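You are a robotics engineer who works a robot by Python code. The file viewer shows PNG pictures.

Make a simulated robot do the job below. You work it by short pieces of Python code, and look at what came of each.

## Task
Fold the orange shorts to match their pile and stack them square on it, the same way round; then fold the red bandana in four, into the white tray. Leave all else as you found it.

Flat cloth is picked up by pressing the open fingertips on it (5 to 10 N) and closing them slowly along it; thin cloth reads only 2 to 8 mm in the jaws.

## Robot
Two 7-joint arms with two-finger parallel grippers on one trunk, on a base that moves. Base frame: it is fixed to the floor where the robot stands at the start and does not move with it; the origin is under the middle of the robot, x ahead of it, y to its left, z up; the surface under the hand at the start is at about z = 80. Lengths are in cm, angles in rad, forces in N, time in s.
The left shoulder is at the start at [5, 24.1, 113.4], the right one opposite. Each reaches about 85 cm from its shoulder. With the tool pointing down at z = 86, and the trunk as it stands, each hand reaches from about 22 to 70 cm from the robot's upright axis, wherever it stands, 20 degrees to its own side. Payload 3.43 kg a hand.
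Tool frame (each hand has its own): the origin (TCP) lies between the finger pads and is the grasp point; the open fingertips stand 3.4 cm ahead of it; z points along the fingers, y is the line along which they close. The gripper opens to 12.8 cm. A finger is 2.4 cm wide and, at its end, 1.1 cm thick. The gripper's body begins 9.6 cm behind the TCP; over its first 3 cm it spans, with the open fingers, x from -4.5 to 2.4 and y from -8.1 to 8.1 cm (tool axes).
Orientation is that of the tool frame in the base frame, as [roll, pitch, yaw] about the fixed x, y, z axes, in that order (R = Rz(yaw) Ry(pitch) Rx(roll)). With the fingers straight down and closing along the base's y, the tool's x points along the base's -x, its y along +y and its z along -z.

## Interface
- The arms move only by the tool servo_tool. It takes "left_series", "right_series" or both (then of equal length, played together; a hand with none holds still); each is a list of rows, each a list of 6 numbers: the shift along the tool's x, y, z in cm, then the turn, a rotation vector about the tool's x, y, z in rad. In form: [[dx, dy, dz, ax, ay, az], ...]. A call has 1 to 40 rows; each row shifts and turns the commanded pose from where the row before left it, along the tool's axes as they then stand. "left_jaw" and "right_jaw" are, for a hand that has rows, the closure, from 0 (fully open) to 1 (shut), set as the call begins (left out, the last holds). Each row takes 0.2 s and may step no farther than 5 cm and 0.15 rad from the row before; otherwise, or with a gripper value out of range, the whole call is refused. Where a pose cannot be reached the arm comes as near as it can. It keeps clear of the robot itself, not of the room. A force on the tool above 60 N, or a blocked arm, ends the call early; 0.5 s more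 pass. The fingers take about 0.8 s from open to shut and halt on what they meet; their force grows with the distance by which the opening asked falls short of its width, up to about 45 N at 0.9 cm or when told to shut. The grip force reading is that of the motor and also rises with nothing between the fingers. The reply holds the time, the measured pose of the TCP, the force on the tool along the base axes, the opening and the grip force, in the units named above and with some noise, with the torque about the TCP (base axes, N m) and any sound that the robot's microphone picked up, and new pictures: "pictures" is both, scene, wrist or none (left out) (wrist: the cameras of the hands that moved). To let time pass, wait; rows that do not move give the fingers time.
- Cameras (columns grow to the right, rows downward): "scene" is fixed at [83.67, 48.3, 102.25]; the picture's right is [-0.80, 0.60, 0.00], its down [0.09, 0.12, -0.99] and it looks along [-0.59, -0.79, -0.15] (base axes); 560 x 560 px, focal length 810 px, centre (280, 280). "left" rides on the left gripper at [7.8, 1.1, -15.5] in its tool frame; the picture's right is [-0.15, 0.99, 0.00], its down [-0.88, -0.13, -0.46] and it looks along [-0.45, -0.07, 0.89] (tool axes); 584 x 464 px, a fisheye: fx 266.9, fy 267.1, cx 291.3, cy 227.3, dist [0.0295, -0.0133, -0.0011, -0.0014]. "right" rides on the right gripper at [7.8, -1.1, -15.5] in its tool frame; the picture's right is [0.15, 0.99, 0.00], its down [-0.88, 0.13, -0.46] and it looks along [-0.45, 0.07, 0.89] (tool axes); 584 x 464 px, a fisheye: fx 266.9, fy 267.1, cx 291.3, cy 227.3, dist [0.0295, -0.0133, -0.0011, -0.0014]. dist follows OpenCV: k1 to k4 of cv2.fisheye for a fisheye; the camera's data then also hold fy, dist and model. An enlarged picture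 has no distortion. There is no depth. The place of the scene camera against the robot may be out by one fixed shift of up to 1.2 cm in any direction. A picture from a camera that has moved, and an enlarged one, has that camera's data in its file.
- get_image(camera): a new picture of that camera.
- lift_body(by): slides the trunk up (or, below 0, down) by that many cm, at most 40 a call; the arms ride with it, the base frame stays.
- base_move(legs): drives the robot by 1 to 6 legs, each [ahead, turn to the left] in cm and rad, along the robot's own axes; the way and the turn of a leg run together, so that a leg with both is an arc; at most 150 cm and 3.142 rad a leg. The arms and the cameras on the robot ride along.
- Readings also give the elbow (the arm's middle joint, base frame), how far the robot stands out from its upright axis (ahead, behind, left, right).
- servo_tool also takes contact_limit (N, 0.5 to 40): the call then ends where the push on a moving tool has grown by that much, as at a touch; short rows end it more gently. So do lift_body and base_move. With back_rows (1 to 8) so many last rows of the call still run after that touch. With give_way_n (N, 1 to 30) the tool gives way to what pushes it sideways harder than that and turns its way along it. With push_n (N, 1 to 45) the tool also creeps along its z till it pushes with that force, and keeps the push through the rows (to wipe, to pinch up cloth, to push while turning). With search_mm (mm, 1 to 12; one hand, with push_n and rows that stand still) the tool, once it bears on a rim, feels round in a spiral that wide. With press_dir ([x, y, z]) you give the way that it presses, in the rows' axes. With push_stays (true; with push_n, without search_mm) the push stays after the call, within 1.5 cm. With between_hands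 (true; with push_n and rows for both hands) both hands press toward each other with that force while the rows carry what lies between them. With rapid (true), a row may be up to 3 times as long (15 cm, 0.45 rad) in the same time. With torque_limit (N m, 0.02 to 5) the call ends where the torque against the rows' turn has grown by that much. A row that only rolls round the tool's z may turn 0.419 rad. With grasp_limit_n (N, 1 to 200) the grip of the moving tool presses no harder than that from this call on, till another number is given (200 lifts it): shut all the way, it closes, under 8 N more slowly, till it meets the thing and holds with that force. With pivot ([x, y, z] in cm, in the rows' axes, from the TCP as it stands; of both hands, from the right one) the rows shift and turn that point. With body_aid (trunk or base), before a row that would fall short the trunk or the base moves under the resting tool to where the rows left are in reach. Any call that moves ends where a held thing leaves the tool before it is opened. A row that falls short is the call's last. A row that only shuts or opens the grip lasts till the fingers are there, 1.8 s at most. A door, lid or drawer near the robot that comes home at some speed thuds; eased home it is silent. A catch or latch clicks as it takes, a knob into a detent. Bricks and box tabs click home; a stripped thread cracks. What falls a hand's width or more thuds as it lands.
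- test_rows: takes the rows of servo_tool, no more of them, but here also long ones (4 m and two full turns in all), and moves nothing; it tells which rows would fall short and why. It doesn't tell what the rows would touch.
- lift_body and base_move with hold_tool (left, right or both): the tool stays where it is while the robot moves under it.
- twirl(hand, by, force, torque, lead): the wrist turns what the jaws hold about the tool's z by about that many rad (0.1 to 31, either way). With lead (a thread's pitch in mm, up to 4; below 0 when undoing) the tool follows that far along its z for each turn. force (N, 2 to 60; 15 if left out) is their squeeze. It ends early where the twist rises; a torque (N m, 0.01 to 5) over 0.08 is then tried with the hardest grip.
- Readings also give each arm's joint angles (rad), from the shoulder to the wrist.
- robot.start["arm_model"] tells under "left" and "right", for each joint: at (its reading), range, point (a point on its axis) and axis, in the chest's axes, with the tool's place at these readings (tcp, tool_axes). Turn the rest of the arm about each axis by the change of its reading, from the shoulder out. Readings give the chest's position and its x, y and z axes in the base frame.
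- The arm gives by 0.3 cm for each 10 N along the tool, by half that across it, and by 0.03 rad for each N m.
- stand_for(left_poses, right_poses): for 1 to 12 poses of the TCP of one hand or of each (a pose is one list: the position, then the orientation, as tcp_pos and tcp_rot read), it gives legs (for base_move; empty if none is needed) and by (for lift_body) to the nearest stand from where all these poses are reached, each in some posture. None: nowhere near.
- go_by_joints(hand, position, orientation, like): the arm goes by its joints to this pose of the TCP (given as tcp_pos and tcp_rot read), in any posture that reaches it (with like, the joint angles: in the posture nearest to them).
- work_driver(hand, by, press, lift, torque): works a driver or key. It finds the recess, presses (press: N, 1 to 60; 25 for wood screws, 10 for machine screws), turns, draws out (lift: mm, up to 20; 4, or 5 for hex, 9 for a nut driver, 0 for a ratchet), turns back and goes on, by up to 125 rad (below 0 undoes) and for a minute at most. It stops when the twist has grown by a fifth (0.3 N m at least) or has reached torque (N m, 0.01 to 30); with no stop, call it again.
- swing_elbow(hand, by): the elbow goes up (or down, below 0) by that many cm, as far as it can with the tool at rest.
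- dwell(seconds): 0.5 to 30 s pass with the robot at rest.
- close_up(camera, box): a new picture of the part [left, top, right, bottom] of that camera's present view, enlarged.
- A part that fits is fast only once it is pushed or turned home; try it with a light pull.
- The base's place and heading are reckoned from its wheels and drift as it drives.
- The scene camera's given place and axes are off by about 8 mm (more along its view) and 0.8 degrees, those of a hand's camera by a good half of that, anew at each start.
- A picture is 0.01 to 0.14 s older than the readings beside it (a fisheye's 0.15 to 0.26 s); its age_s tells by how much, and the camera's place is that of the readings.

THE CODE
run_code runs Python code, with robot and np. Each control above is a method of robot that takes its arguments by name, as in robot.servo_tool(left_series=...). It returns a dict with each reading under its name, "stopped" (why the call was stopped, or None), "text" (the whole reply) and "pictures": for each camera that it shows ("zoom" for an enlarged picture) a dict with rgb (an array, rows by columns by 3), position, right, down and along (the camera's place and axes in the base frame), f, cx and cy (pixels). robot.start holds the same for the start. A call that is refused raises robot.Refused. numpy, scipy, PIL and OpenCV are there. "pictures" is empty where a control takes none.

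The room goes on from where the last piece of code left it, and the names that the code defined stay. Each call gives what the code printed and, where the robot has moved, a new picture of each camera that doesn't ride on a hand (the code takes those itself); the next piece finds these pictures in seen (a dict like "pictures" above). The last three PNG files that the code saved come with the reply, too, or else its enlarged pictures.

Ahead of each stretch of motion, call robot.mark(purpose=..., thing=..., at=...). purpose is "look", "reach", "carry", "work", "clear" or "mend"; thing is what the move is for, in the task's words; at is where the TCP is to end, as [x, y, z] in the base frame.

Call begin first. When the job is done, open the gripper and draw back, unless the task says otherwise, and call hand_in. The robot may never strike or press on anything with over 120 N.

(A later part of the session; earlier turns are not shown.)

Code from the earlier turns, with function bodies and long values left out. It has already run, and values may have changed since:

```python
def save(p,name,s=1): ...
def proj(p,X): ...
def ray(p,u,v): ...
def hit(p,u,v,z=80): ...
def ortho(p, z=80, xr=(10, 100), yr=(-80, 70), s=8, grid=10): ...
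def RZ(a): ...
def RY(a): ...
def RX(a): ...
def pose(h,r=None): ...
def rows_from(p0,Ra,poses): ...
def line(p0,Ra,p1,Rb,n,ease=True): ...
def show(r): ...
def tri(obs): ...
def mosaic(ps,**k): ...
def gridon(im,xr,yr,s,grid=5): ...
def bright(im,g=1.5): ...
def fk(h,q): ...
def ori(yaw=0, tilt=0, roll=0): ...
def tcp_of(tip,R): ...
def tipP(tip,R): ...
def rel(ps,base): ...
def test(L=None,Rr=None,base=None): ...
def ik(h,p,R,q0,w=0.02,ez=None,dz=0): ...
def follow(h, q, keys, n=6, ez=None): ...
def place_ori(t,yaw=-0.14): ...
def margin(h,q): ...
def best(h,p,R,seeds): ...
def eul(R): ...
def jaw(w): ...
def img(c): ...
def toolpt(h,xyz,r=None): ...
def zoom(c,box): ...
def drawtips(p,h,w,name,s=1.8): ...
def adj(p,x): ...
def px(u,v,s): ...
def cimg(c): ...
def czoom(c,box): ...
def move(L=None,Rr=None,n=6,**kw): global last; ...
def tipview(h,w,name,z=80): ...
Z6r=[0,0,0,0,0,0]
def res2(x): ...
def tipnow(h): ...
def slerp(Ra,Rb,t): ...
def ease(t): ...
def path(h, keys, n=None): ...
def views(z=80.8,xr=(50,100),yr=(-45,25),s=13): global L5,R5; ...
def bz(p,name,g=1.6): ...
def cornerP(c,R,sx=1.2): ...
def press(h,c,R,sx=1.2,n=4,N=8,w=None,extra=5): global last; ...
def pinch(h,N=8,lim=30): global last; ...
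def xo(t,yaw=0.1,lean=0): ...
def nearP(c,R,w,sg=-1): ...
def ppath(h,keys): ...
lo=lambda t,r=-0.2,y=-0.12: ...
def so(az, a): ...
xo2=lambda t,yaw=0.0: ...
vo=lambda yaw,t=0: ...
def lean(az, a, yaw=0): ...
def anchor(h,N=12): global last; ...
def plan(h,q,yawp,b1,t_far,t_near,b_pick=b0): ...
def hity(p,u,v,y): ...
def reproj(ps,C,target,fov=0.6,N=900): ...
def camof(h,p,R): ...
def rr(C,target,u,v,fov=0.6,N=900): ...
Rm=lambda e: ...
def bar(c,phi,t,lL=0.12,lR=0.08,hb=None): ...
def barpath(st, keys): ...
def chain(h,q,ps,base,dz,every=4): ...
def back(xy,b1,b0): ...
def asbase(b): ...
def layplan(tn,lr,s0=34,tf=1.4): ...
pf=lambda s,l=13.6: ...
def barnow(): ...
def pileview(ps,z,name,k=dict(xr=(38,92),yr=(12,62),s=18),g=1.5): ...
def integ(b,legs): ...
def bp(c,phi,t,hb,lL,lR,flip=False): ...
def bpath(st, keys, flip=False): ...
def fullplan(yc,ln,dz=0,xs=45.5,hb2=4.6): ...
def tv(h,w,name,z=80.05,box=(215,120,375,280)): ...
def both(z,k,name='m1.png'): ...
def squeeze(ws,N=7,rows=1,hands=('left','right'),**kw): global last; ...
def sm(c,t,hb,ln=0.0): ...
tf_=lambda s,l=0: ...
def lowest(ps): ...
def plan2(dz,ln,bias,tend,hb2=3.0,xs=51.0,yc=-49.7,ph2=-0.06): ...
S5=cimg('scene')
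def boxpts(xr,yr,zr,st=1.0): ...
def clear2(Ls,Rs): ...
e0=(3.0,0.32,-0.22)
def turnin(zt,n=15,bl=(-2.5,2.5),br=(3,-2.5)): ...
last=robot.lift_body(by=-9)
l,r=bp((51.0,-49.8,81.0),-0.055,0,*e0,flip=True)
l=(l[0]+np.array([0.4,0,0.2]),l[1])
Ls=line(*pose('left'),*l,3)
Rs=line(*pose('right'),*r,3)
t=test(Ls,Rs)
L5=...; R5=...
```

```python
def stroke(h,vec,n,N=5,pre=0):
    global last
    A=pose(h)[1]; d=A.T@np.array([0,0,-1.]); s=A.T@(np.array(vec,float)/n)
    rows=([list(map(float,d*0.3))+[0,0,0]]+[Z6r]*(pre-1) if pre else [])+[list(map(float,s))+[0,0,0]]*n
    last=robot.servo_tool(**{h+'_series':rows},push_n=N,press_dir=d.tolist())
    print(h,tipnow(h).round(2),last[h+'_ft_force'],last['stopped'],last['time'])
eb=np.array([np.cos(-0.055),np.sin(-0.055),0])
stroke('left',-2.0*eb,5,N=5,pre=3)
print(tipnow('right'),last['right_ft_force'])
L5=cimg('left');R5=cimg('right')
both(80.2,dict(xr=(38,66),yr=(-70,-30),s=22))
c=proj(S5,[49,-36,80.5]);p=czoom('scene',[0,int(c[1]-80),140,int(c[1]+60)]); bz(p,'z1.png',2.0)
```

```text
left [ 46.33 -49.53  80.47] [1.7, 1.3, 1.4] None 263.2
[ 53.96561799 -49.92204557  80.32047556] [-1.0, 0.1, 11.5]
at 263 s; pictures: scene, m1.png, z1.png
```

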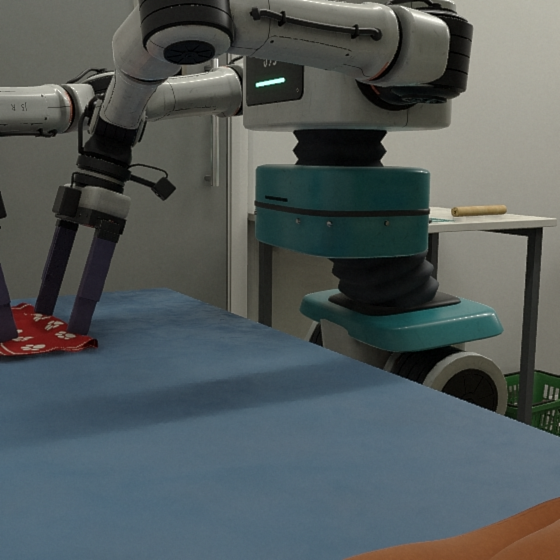

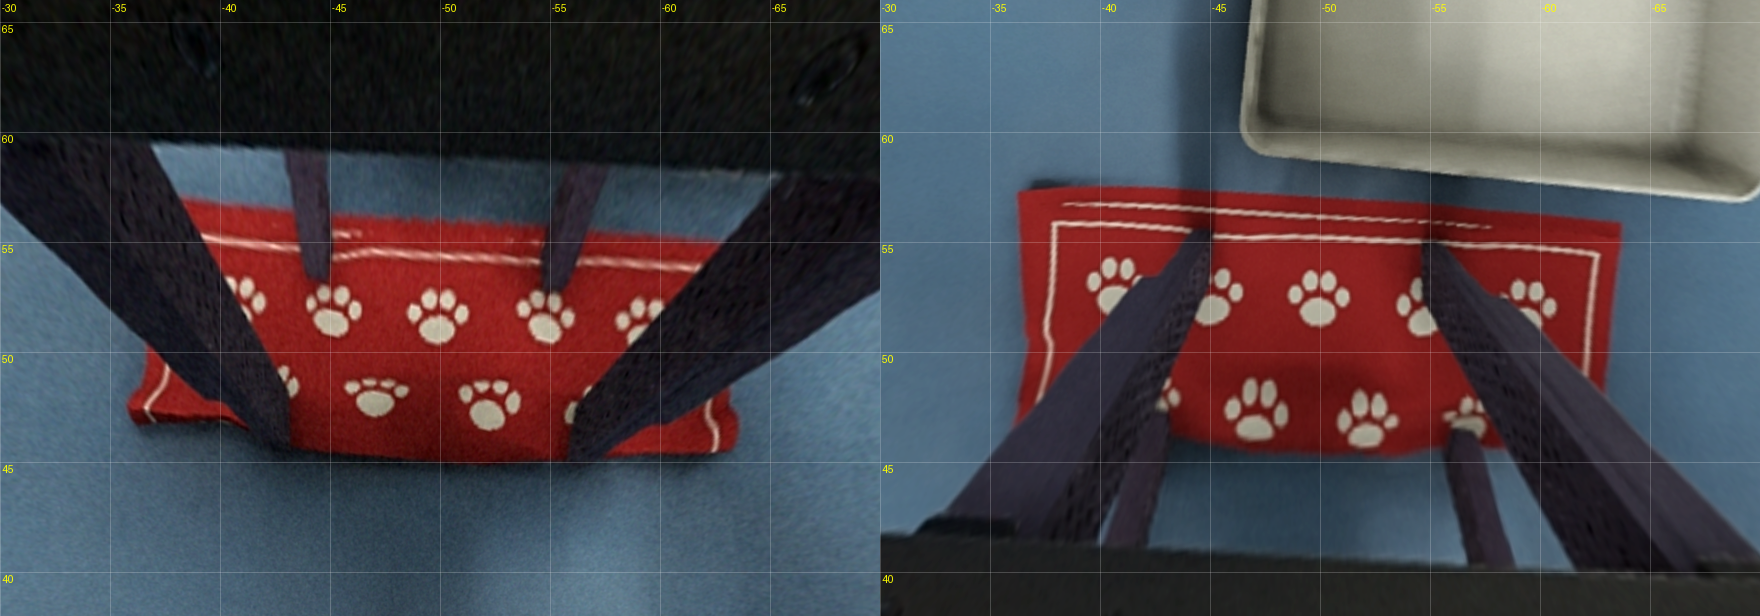

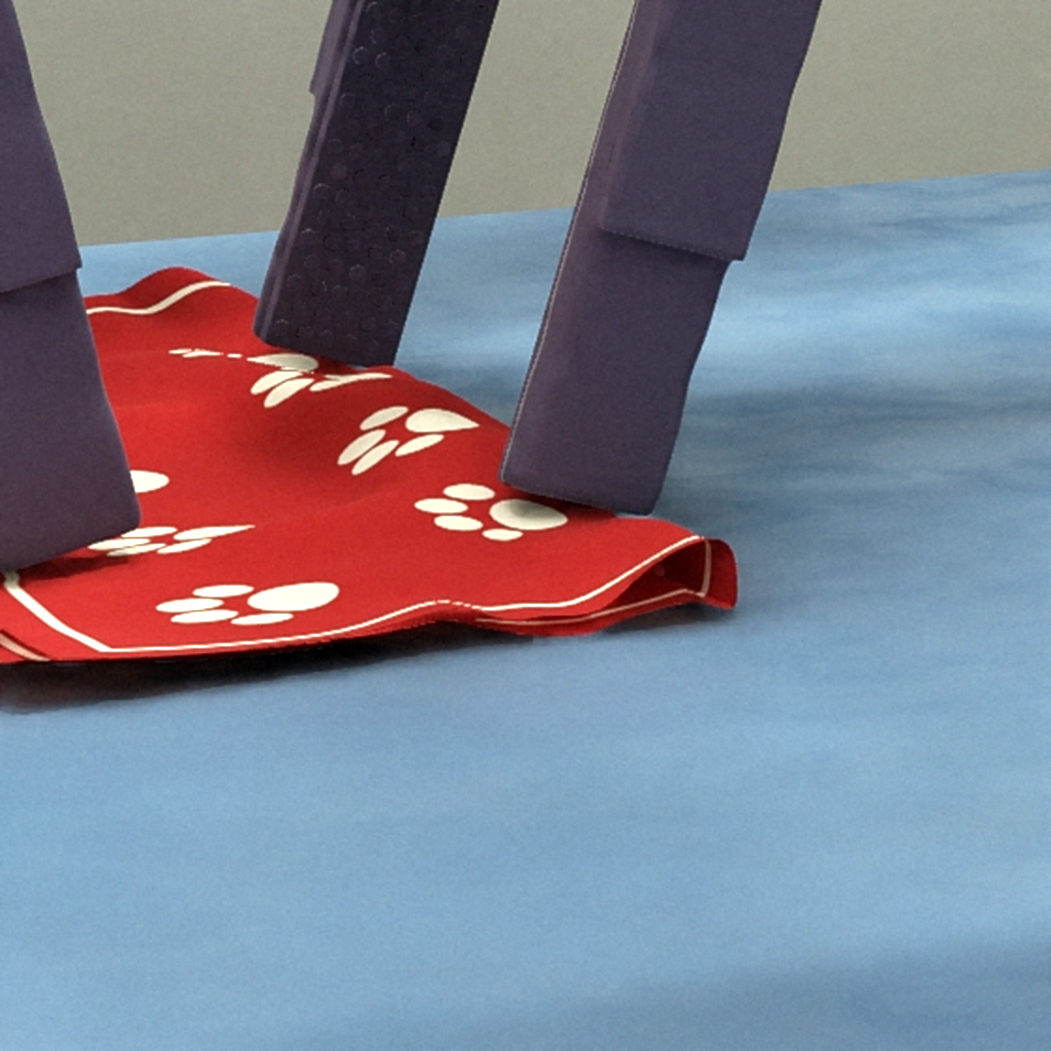

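```python
def hity(p,u,v,y):
    d=ray(p,u,v); t=(y-p['position'][1])/d[1]; return p['position']+t*d
Zs5=p
for q in [(0,655),(50,659),(200,652),(445,603),(580,608),(705,537),(735,560),(735,607),(700,597),(590,635),(520,635)]:
    print(q,hity(Zs5,q[0]*560/1051,q[1]*560/1051,-36.1).round(2))
c=proj(S5,[48,-36,80.5]);p=czoom('scene',[int(c[0]-24),int(c[1]-26),int(c[0]+24),int(c[1]+22)]); bz(p,'z1.png',2.2)
P=cimg('left')
for nm,X in (('z2.png',[47,-37,80.5]),('z3.png',[46,-62.5,80.5])):
    c=proj(P,X); p=czoom('left',[int(c[0]-40),int(c[1]-40),int(c[0]+40),int(c[1]+40)]); bz(p,nm,2.0)
```

```text
(0, 655) [ 58.   -36.1   81.11]
(50, 659) [ 57.3  -36.1   80.95]
(200, 652) [ 55.16 -36.1   80.73]
(445, 603) [ 51.48 -36.1   80.91]
(580, 608) [ 49.4  -36.1   80.53]
(705, 537) [ 47.38 -36.1   81.34]
(735, 560) [ 46.91 -36.1   80.92]
(735, 607) [ 46.93 -36.1   80.19]
(700, 597) [ 47.49 -36.1   80.43]
(590, 635) [ 49.26 -36.1   80.1 ]
(520, 635) [ 50.35 -36.1   80.26]
at 263 s; pictures: z1.png, z2.png, z3.png
```

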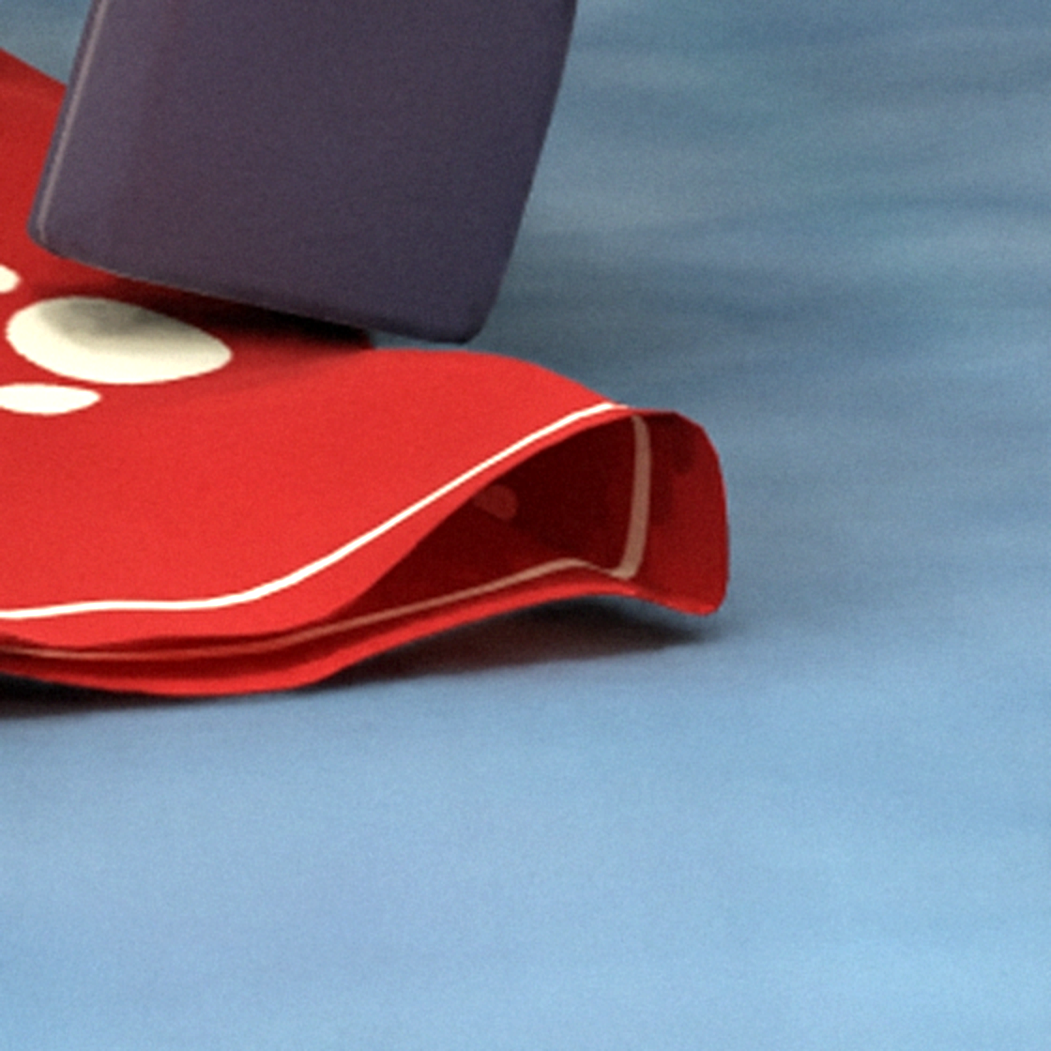

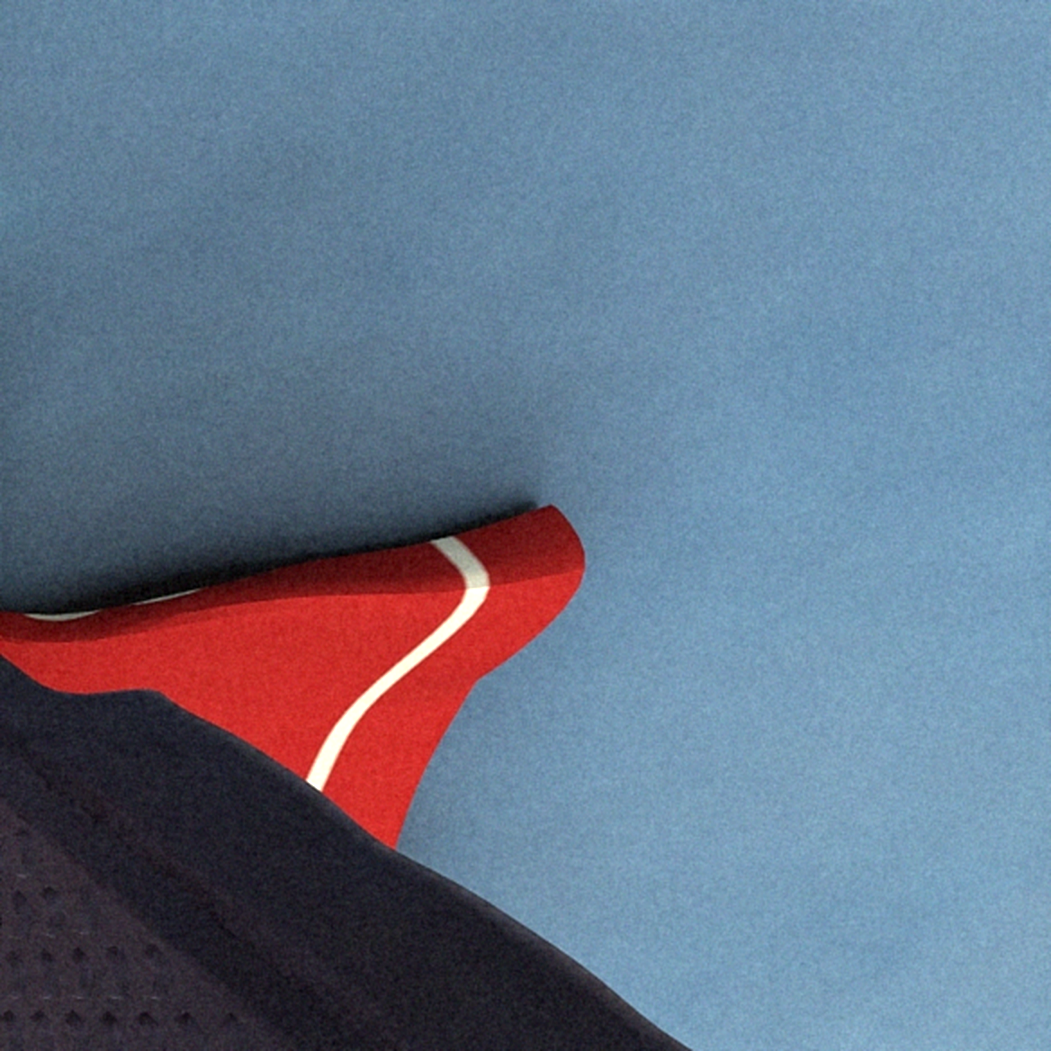

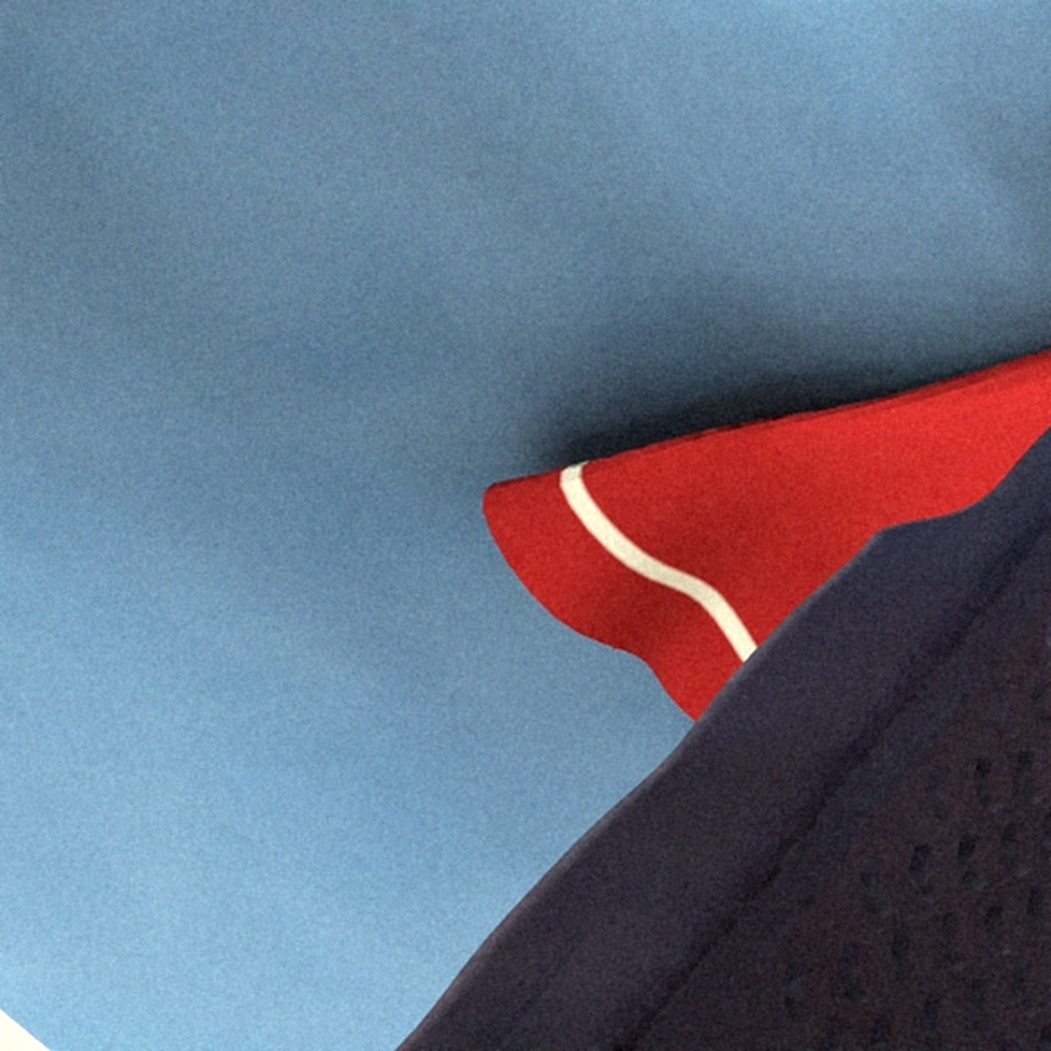

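```python
A=pose('left')[1]; t0=tipnow('left')
Ls=path('left',[(t0+0.6*eb+[0,0,1.1],A,1),(t0+2.6*eb+[0,0,1.2],A,1),(t0+3.1*eb+[0,0,0.3],A,1)])
move(Ls,None)
d=A.T@np.array([0,0,-1.]); s=A.T@(-0.36*eb)
rows=[list(map(float,d*0.3))+[0,0,0]]+[Z6r]*3+[list(map(float,s))+[0,0,0]]*9
last=robot.servo_tool(left_series=rows,push_n=9,press_dir=d.tolist()); show(last)
print(tipnow('left'),tipnow('right'))
L5=cimg('left');R5=cimg('right')
both(80.2,dict(xr=(38,66),yr=(-70,-30),s=22))
c=proj(S5,[49,-36,80.5]);p=czoom('scene',[0,int(c[1]-80),140,int(c[1]+60)]); bz(p,'z1.png',2.0)
```

```text
t 264.1 stopped None
left [48.39, -49.63, 83.95] [-3.14, 0.318, 3.086] F [-0.2, 1.0, 2.1] w 12.45 g 0.0 el [43.9, -20.6, 115.3]
right [54.7, -49.96, 83.64] [3.14, 0.218, -0.058] F [-1.0, 0.3, 11.2] w 9.5 g 0.0 el [32.5, -62.4, 108.8]
chest [2.48, -41.22, 113.54] base [2.6, -41.41, -0.228]
t 267.0 stopped None
left [45.62, -49.45, 83.66] [-3.142, 0.337, 3.082] F [7.4, -0.6, 10.5] w 12.43 g 0.1 el [43.81, -21.0, 115.1]
right [54.66, -49.95, 83.64] [3.14, 0.22, -0.058] F [-2.2, 1.0, 10.9] w 9.48 g 0.1 el [32.5, -62.3, 108.8]
chest [2.45, -41.21, 113.54] base [2.6, -41.41, -0.228]
[ 46.74232167 -49.51557397  80.45124726] [ 53.91895399 -49.91239521  80.32195288]
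at 267 s; pictures: scene, m1.png, z1.png
```

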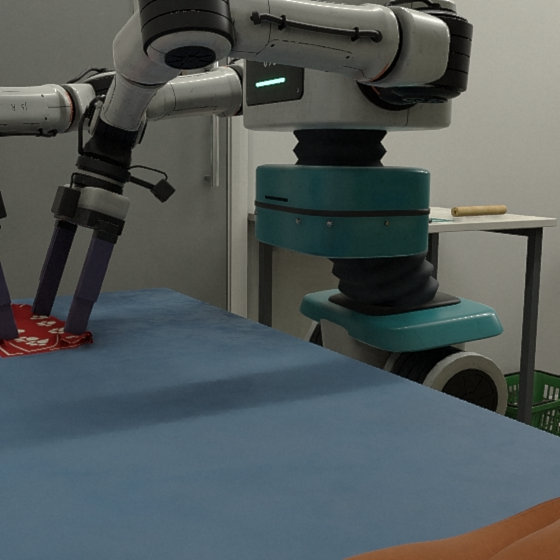

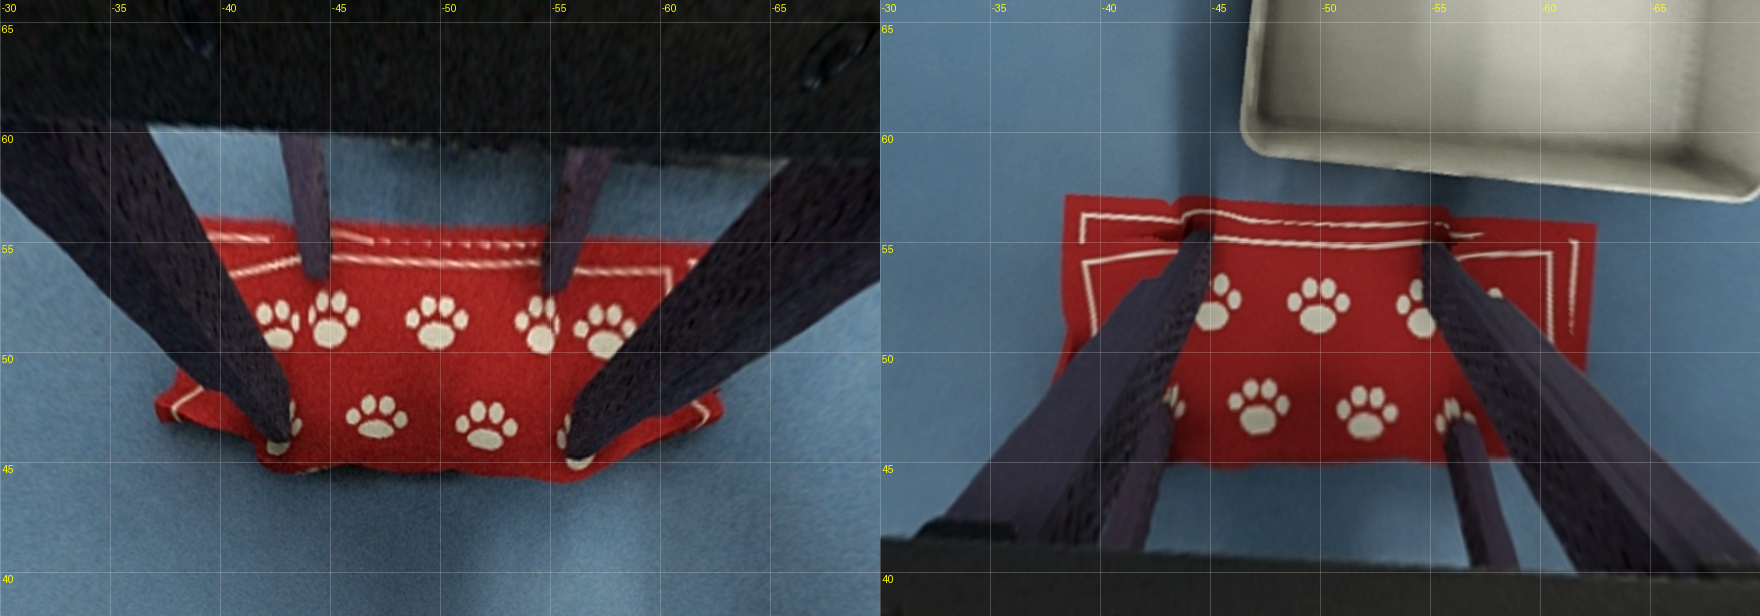

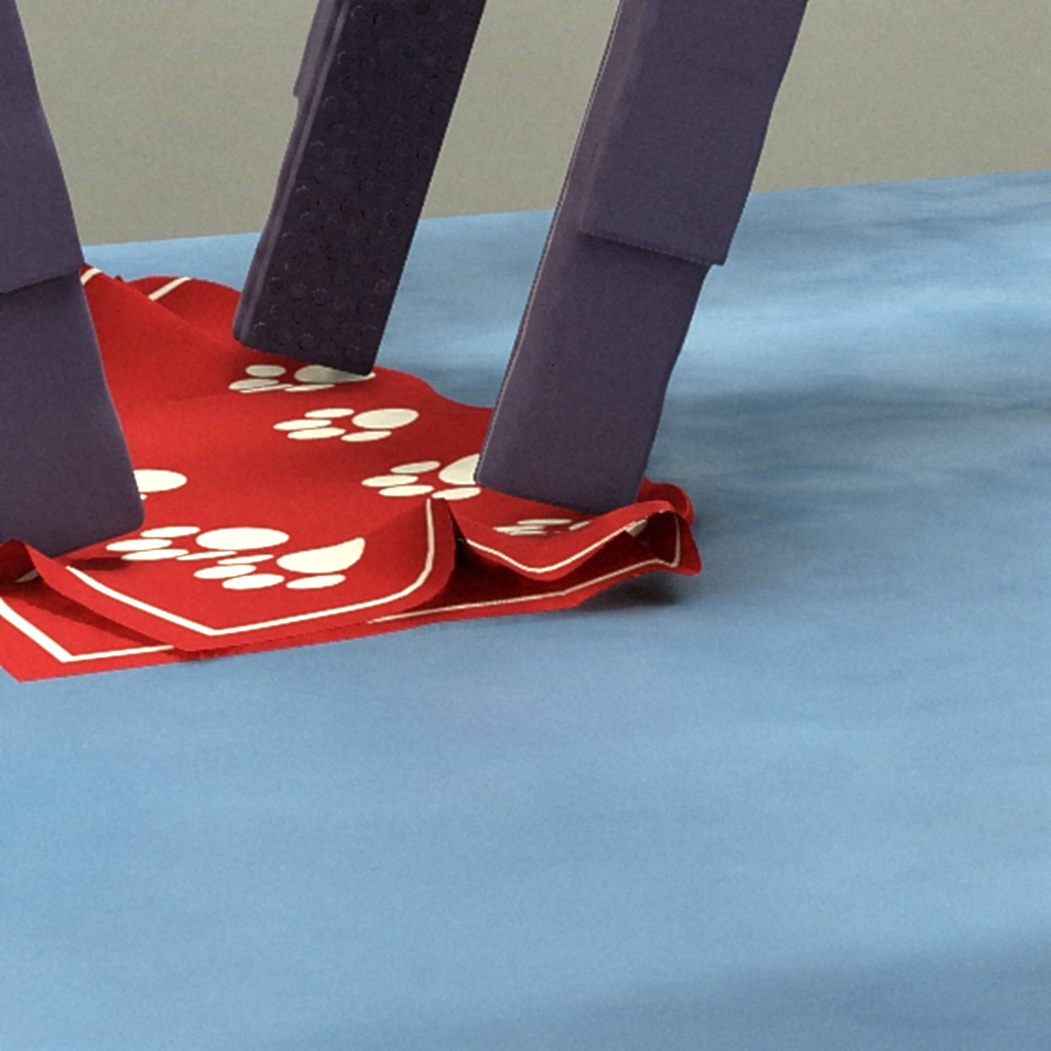

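```python
l,r=bp((51.0,-49.8,82.3),-0.055,0,*e0,flip=True)
t0=tipnow('left')
Ls=path('left',[(t0+0.1*eb+[0,0,0.9],l[1],1),(np.array([47.6,-49.6,82.4]),l[1],2)])
move(Ls,None)
L5=cimg('left');R5=cimg('right')
both(80.2,dict(xr=(38,66),yr=(-70,-30),s=22))
p=czoom('scene',[0,int(c[1]-80),140,int(c[1]+60)]); bz(p,'z1.png',2.0)
```

```text
t 268.8 stopped None
left [46.14, -49.53, 85.13] [3.136, 0.302, 3.087] F [-0.6, 0.7, 0.1] w 12.45 g 0.1 el [43.8, -20.7, 115.7]
right [54.71, -49.96, 83.64] [3.14, 0.218, -0.058] F [-1.5, 1.2, 11.6] w 9.5 g 0.1 el [32.5, -62.3, 108.9]
chest [2.47, -41.21, 113.54] base [2.6, -41.41, -0.228]
at 269 s; pictures: scene, m1.png, z1.png
```

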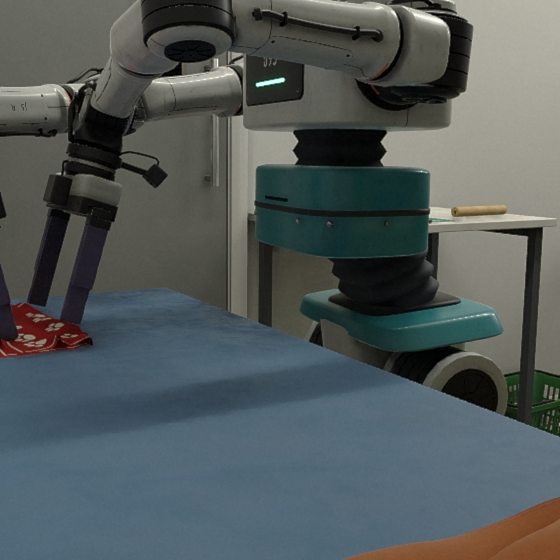

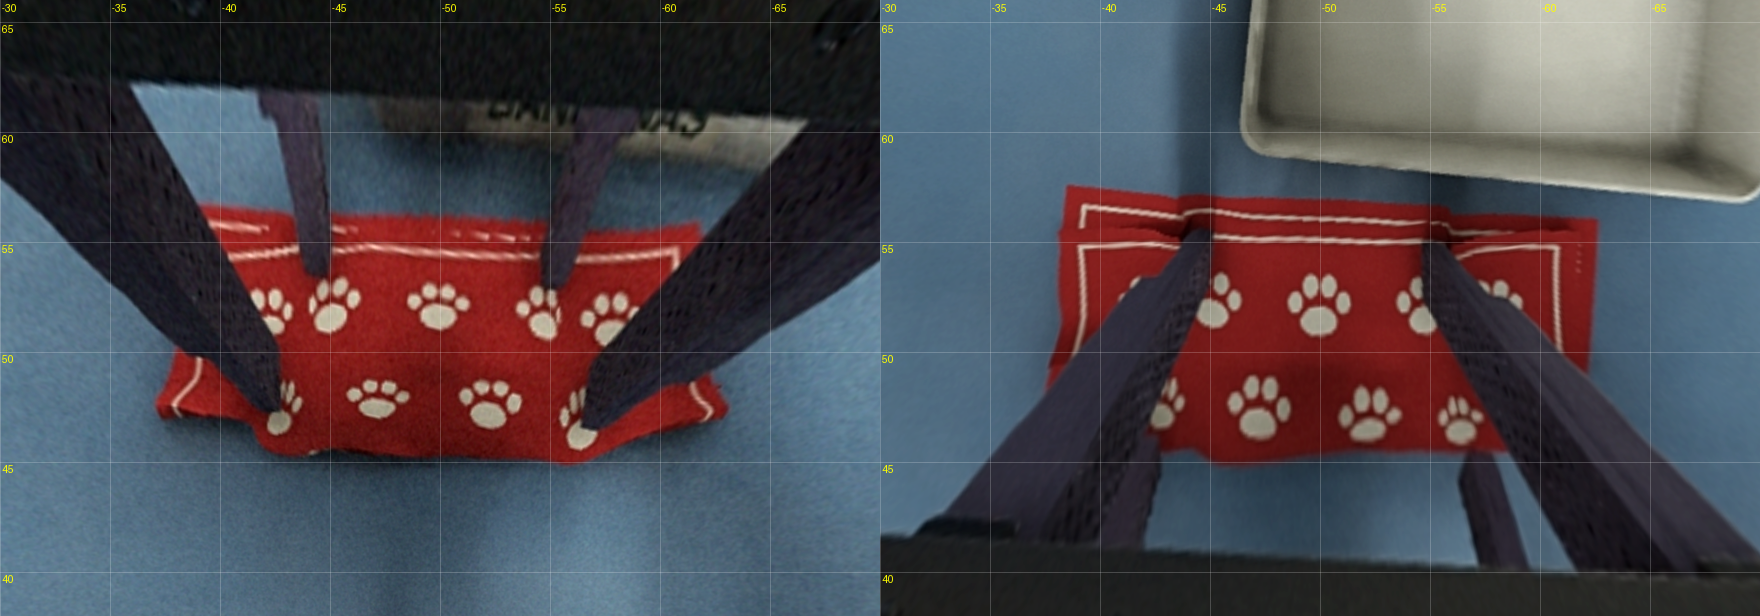

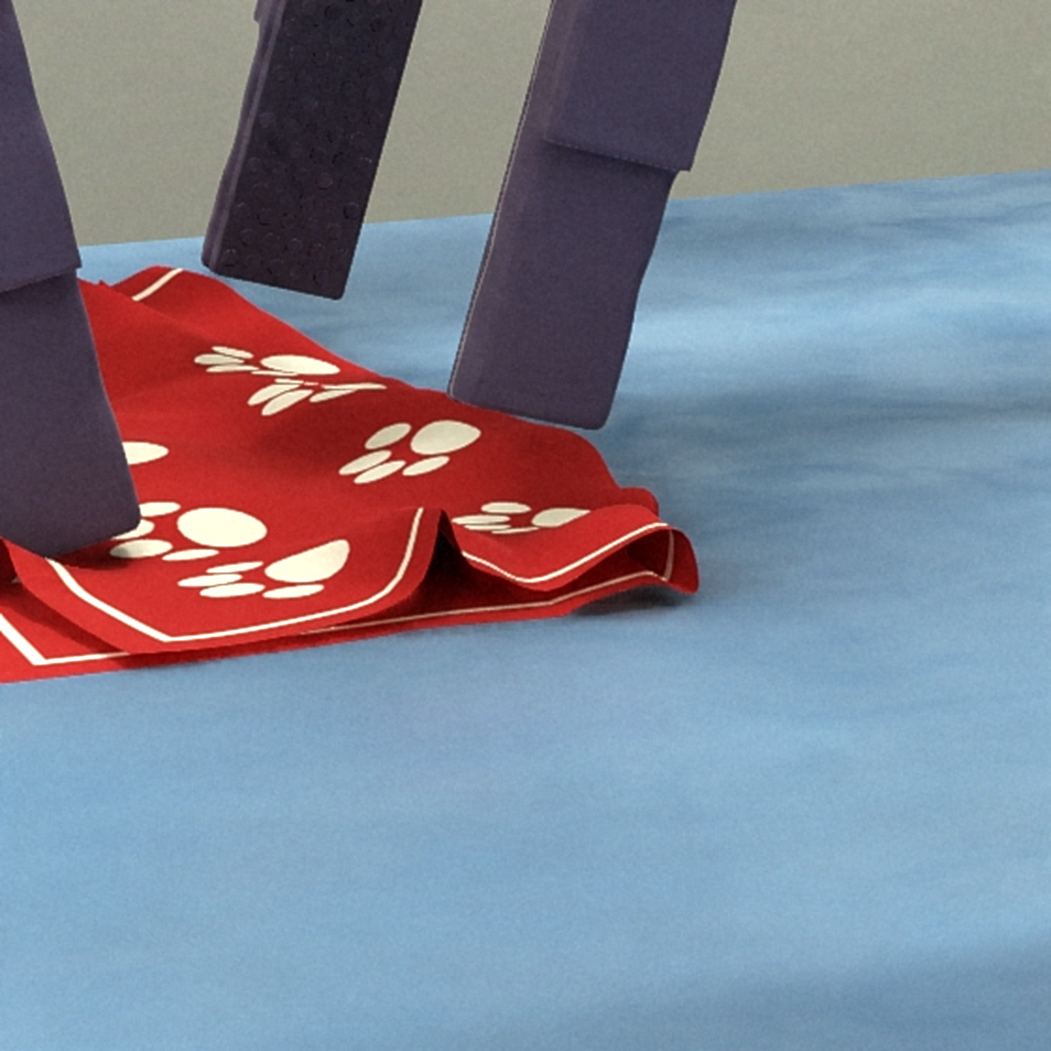

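```python
robot.mark(purpose='mend',thing='red bandana: draw the free edges out so the fold lets out its slack',at=[55.9,-50.0,83.6])
stroke('right',1.3*eb,5,N=9)
L5=cimg('left');R5=cimg('right')
both(80.2,dict(xr=(38,66),yr=(-70,-30),s=22))
p=czoom('scene',[0,int(c[1]-80),140,int(c[1]+60)]); bz(p,'z1.png',2.0)
```

```text
right [ 54.33 -49.98  80.33] [-1.4, 1.0, 9.7] None 269.5
at 270 s; pictures: scene, m1.png, z1.png
```

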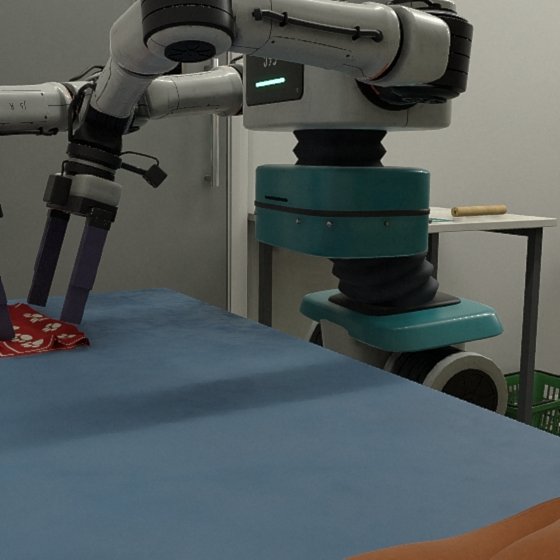

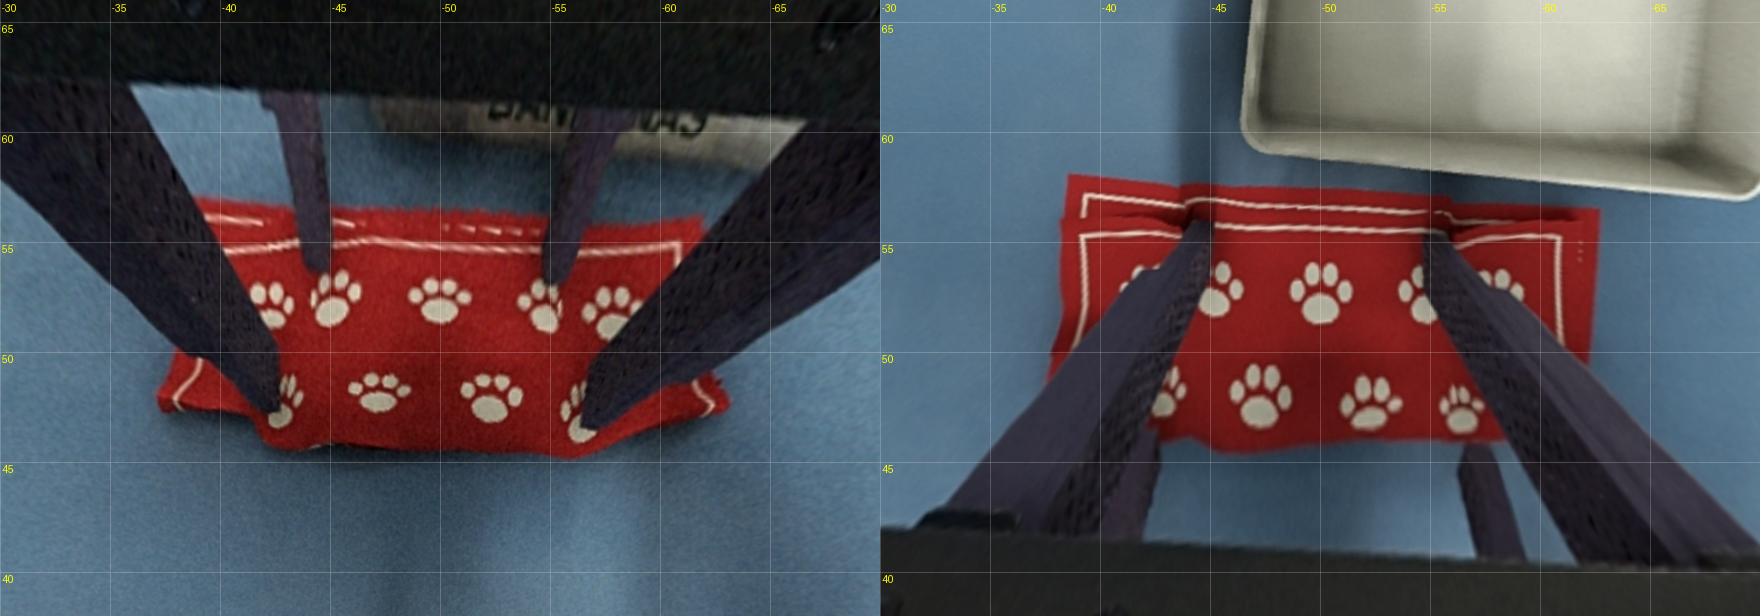

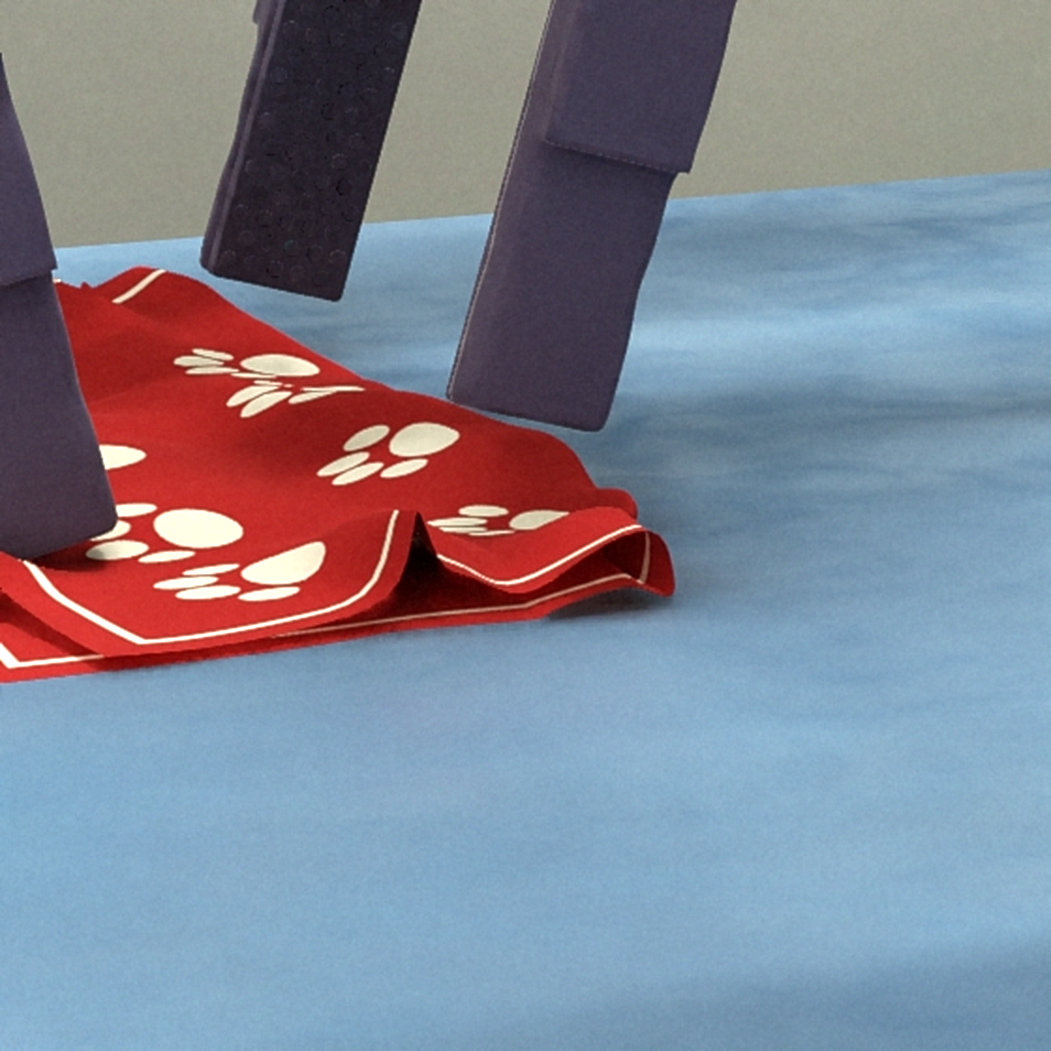

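```python
print(last['text'][:1500])
P=cimg('right')
for nm,X in (('z2.png',[55.5,-42,80.2]),('z3.png',[55,-58,80.2])):
    c2=proj(P,X); p=czoom('right',[int(c2[0]-55),int(c2[1]-55),int(c2[0]+55),int(c2[1]+55)]); bz(p,nm,1.7)
P=cimg('left'); c2=proj(P,[50,-49.7,80.3]); p=czoom('left',[int(c2[0]-175),int(c2[1]-175),int(c2[0]+175),int(c2[1]+175)]); bz(p,'z1.png',1.8)
```

```text
time: 269.5
left_tcp_pos: [46.15, -49.5, 85.1]
left_tcp_rot: [3.136, 0.302, 3.089]
left_ft_force: [-0.6, 0.4, 0.3]
left_moment: [0.07, -0.2, -0.01]
left_gripper_width: 12.45
left_grasp_force: 0.0
left_joint angles: [1.66, 0.23, -1.854, 1.819, 1.29, -1.367, 1.822]
left_elbow: [43.8, -20.7, 115.7]
right_tcp_pos: [55.07, -50.02, 83.65]
right_tcp_rot: [3.14, 0.22, -0.058]
right_ft_force: [-1.4, 1.0, 9.7]
right_moment: [0.1, -0.21, 0.14]
right_gripper_width: 9.5
right_grasp_force: 0.1
right_joint angles: [1.407, -0.311, -1.396, 0.36, -1.731, 1.698, 0.499]
right_elbow: [32.4, -61.2, 109.2]
right hand out of reach, approached as far as the arm can: row 2 (row 2: the arm would meet the robot's body; short by 0.1 cm and 0.0 rad)
right joints allow a turn about the tool's z of: [1.047, -3.491]
trunk travel left (down, up): [-30.7, 9.4]
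robot x, y, heading: [2.6, -41.41, -0.228]
stands out: [66.0, 28.0, 35.0, 30.0]
chest position: [2.49, -41.2, 113.54]
chest axes: [[0.974, -0.2264, 0.0009], [0.2264, 0.974, 0.0], [-0.0009, 0.0002, 1.0]]
stops so far: 1
at 270 s; pictures: z2.png, z3.png, z1.png
```

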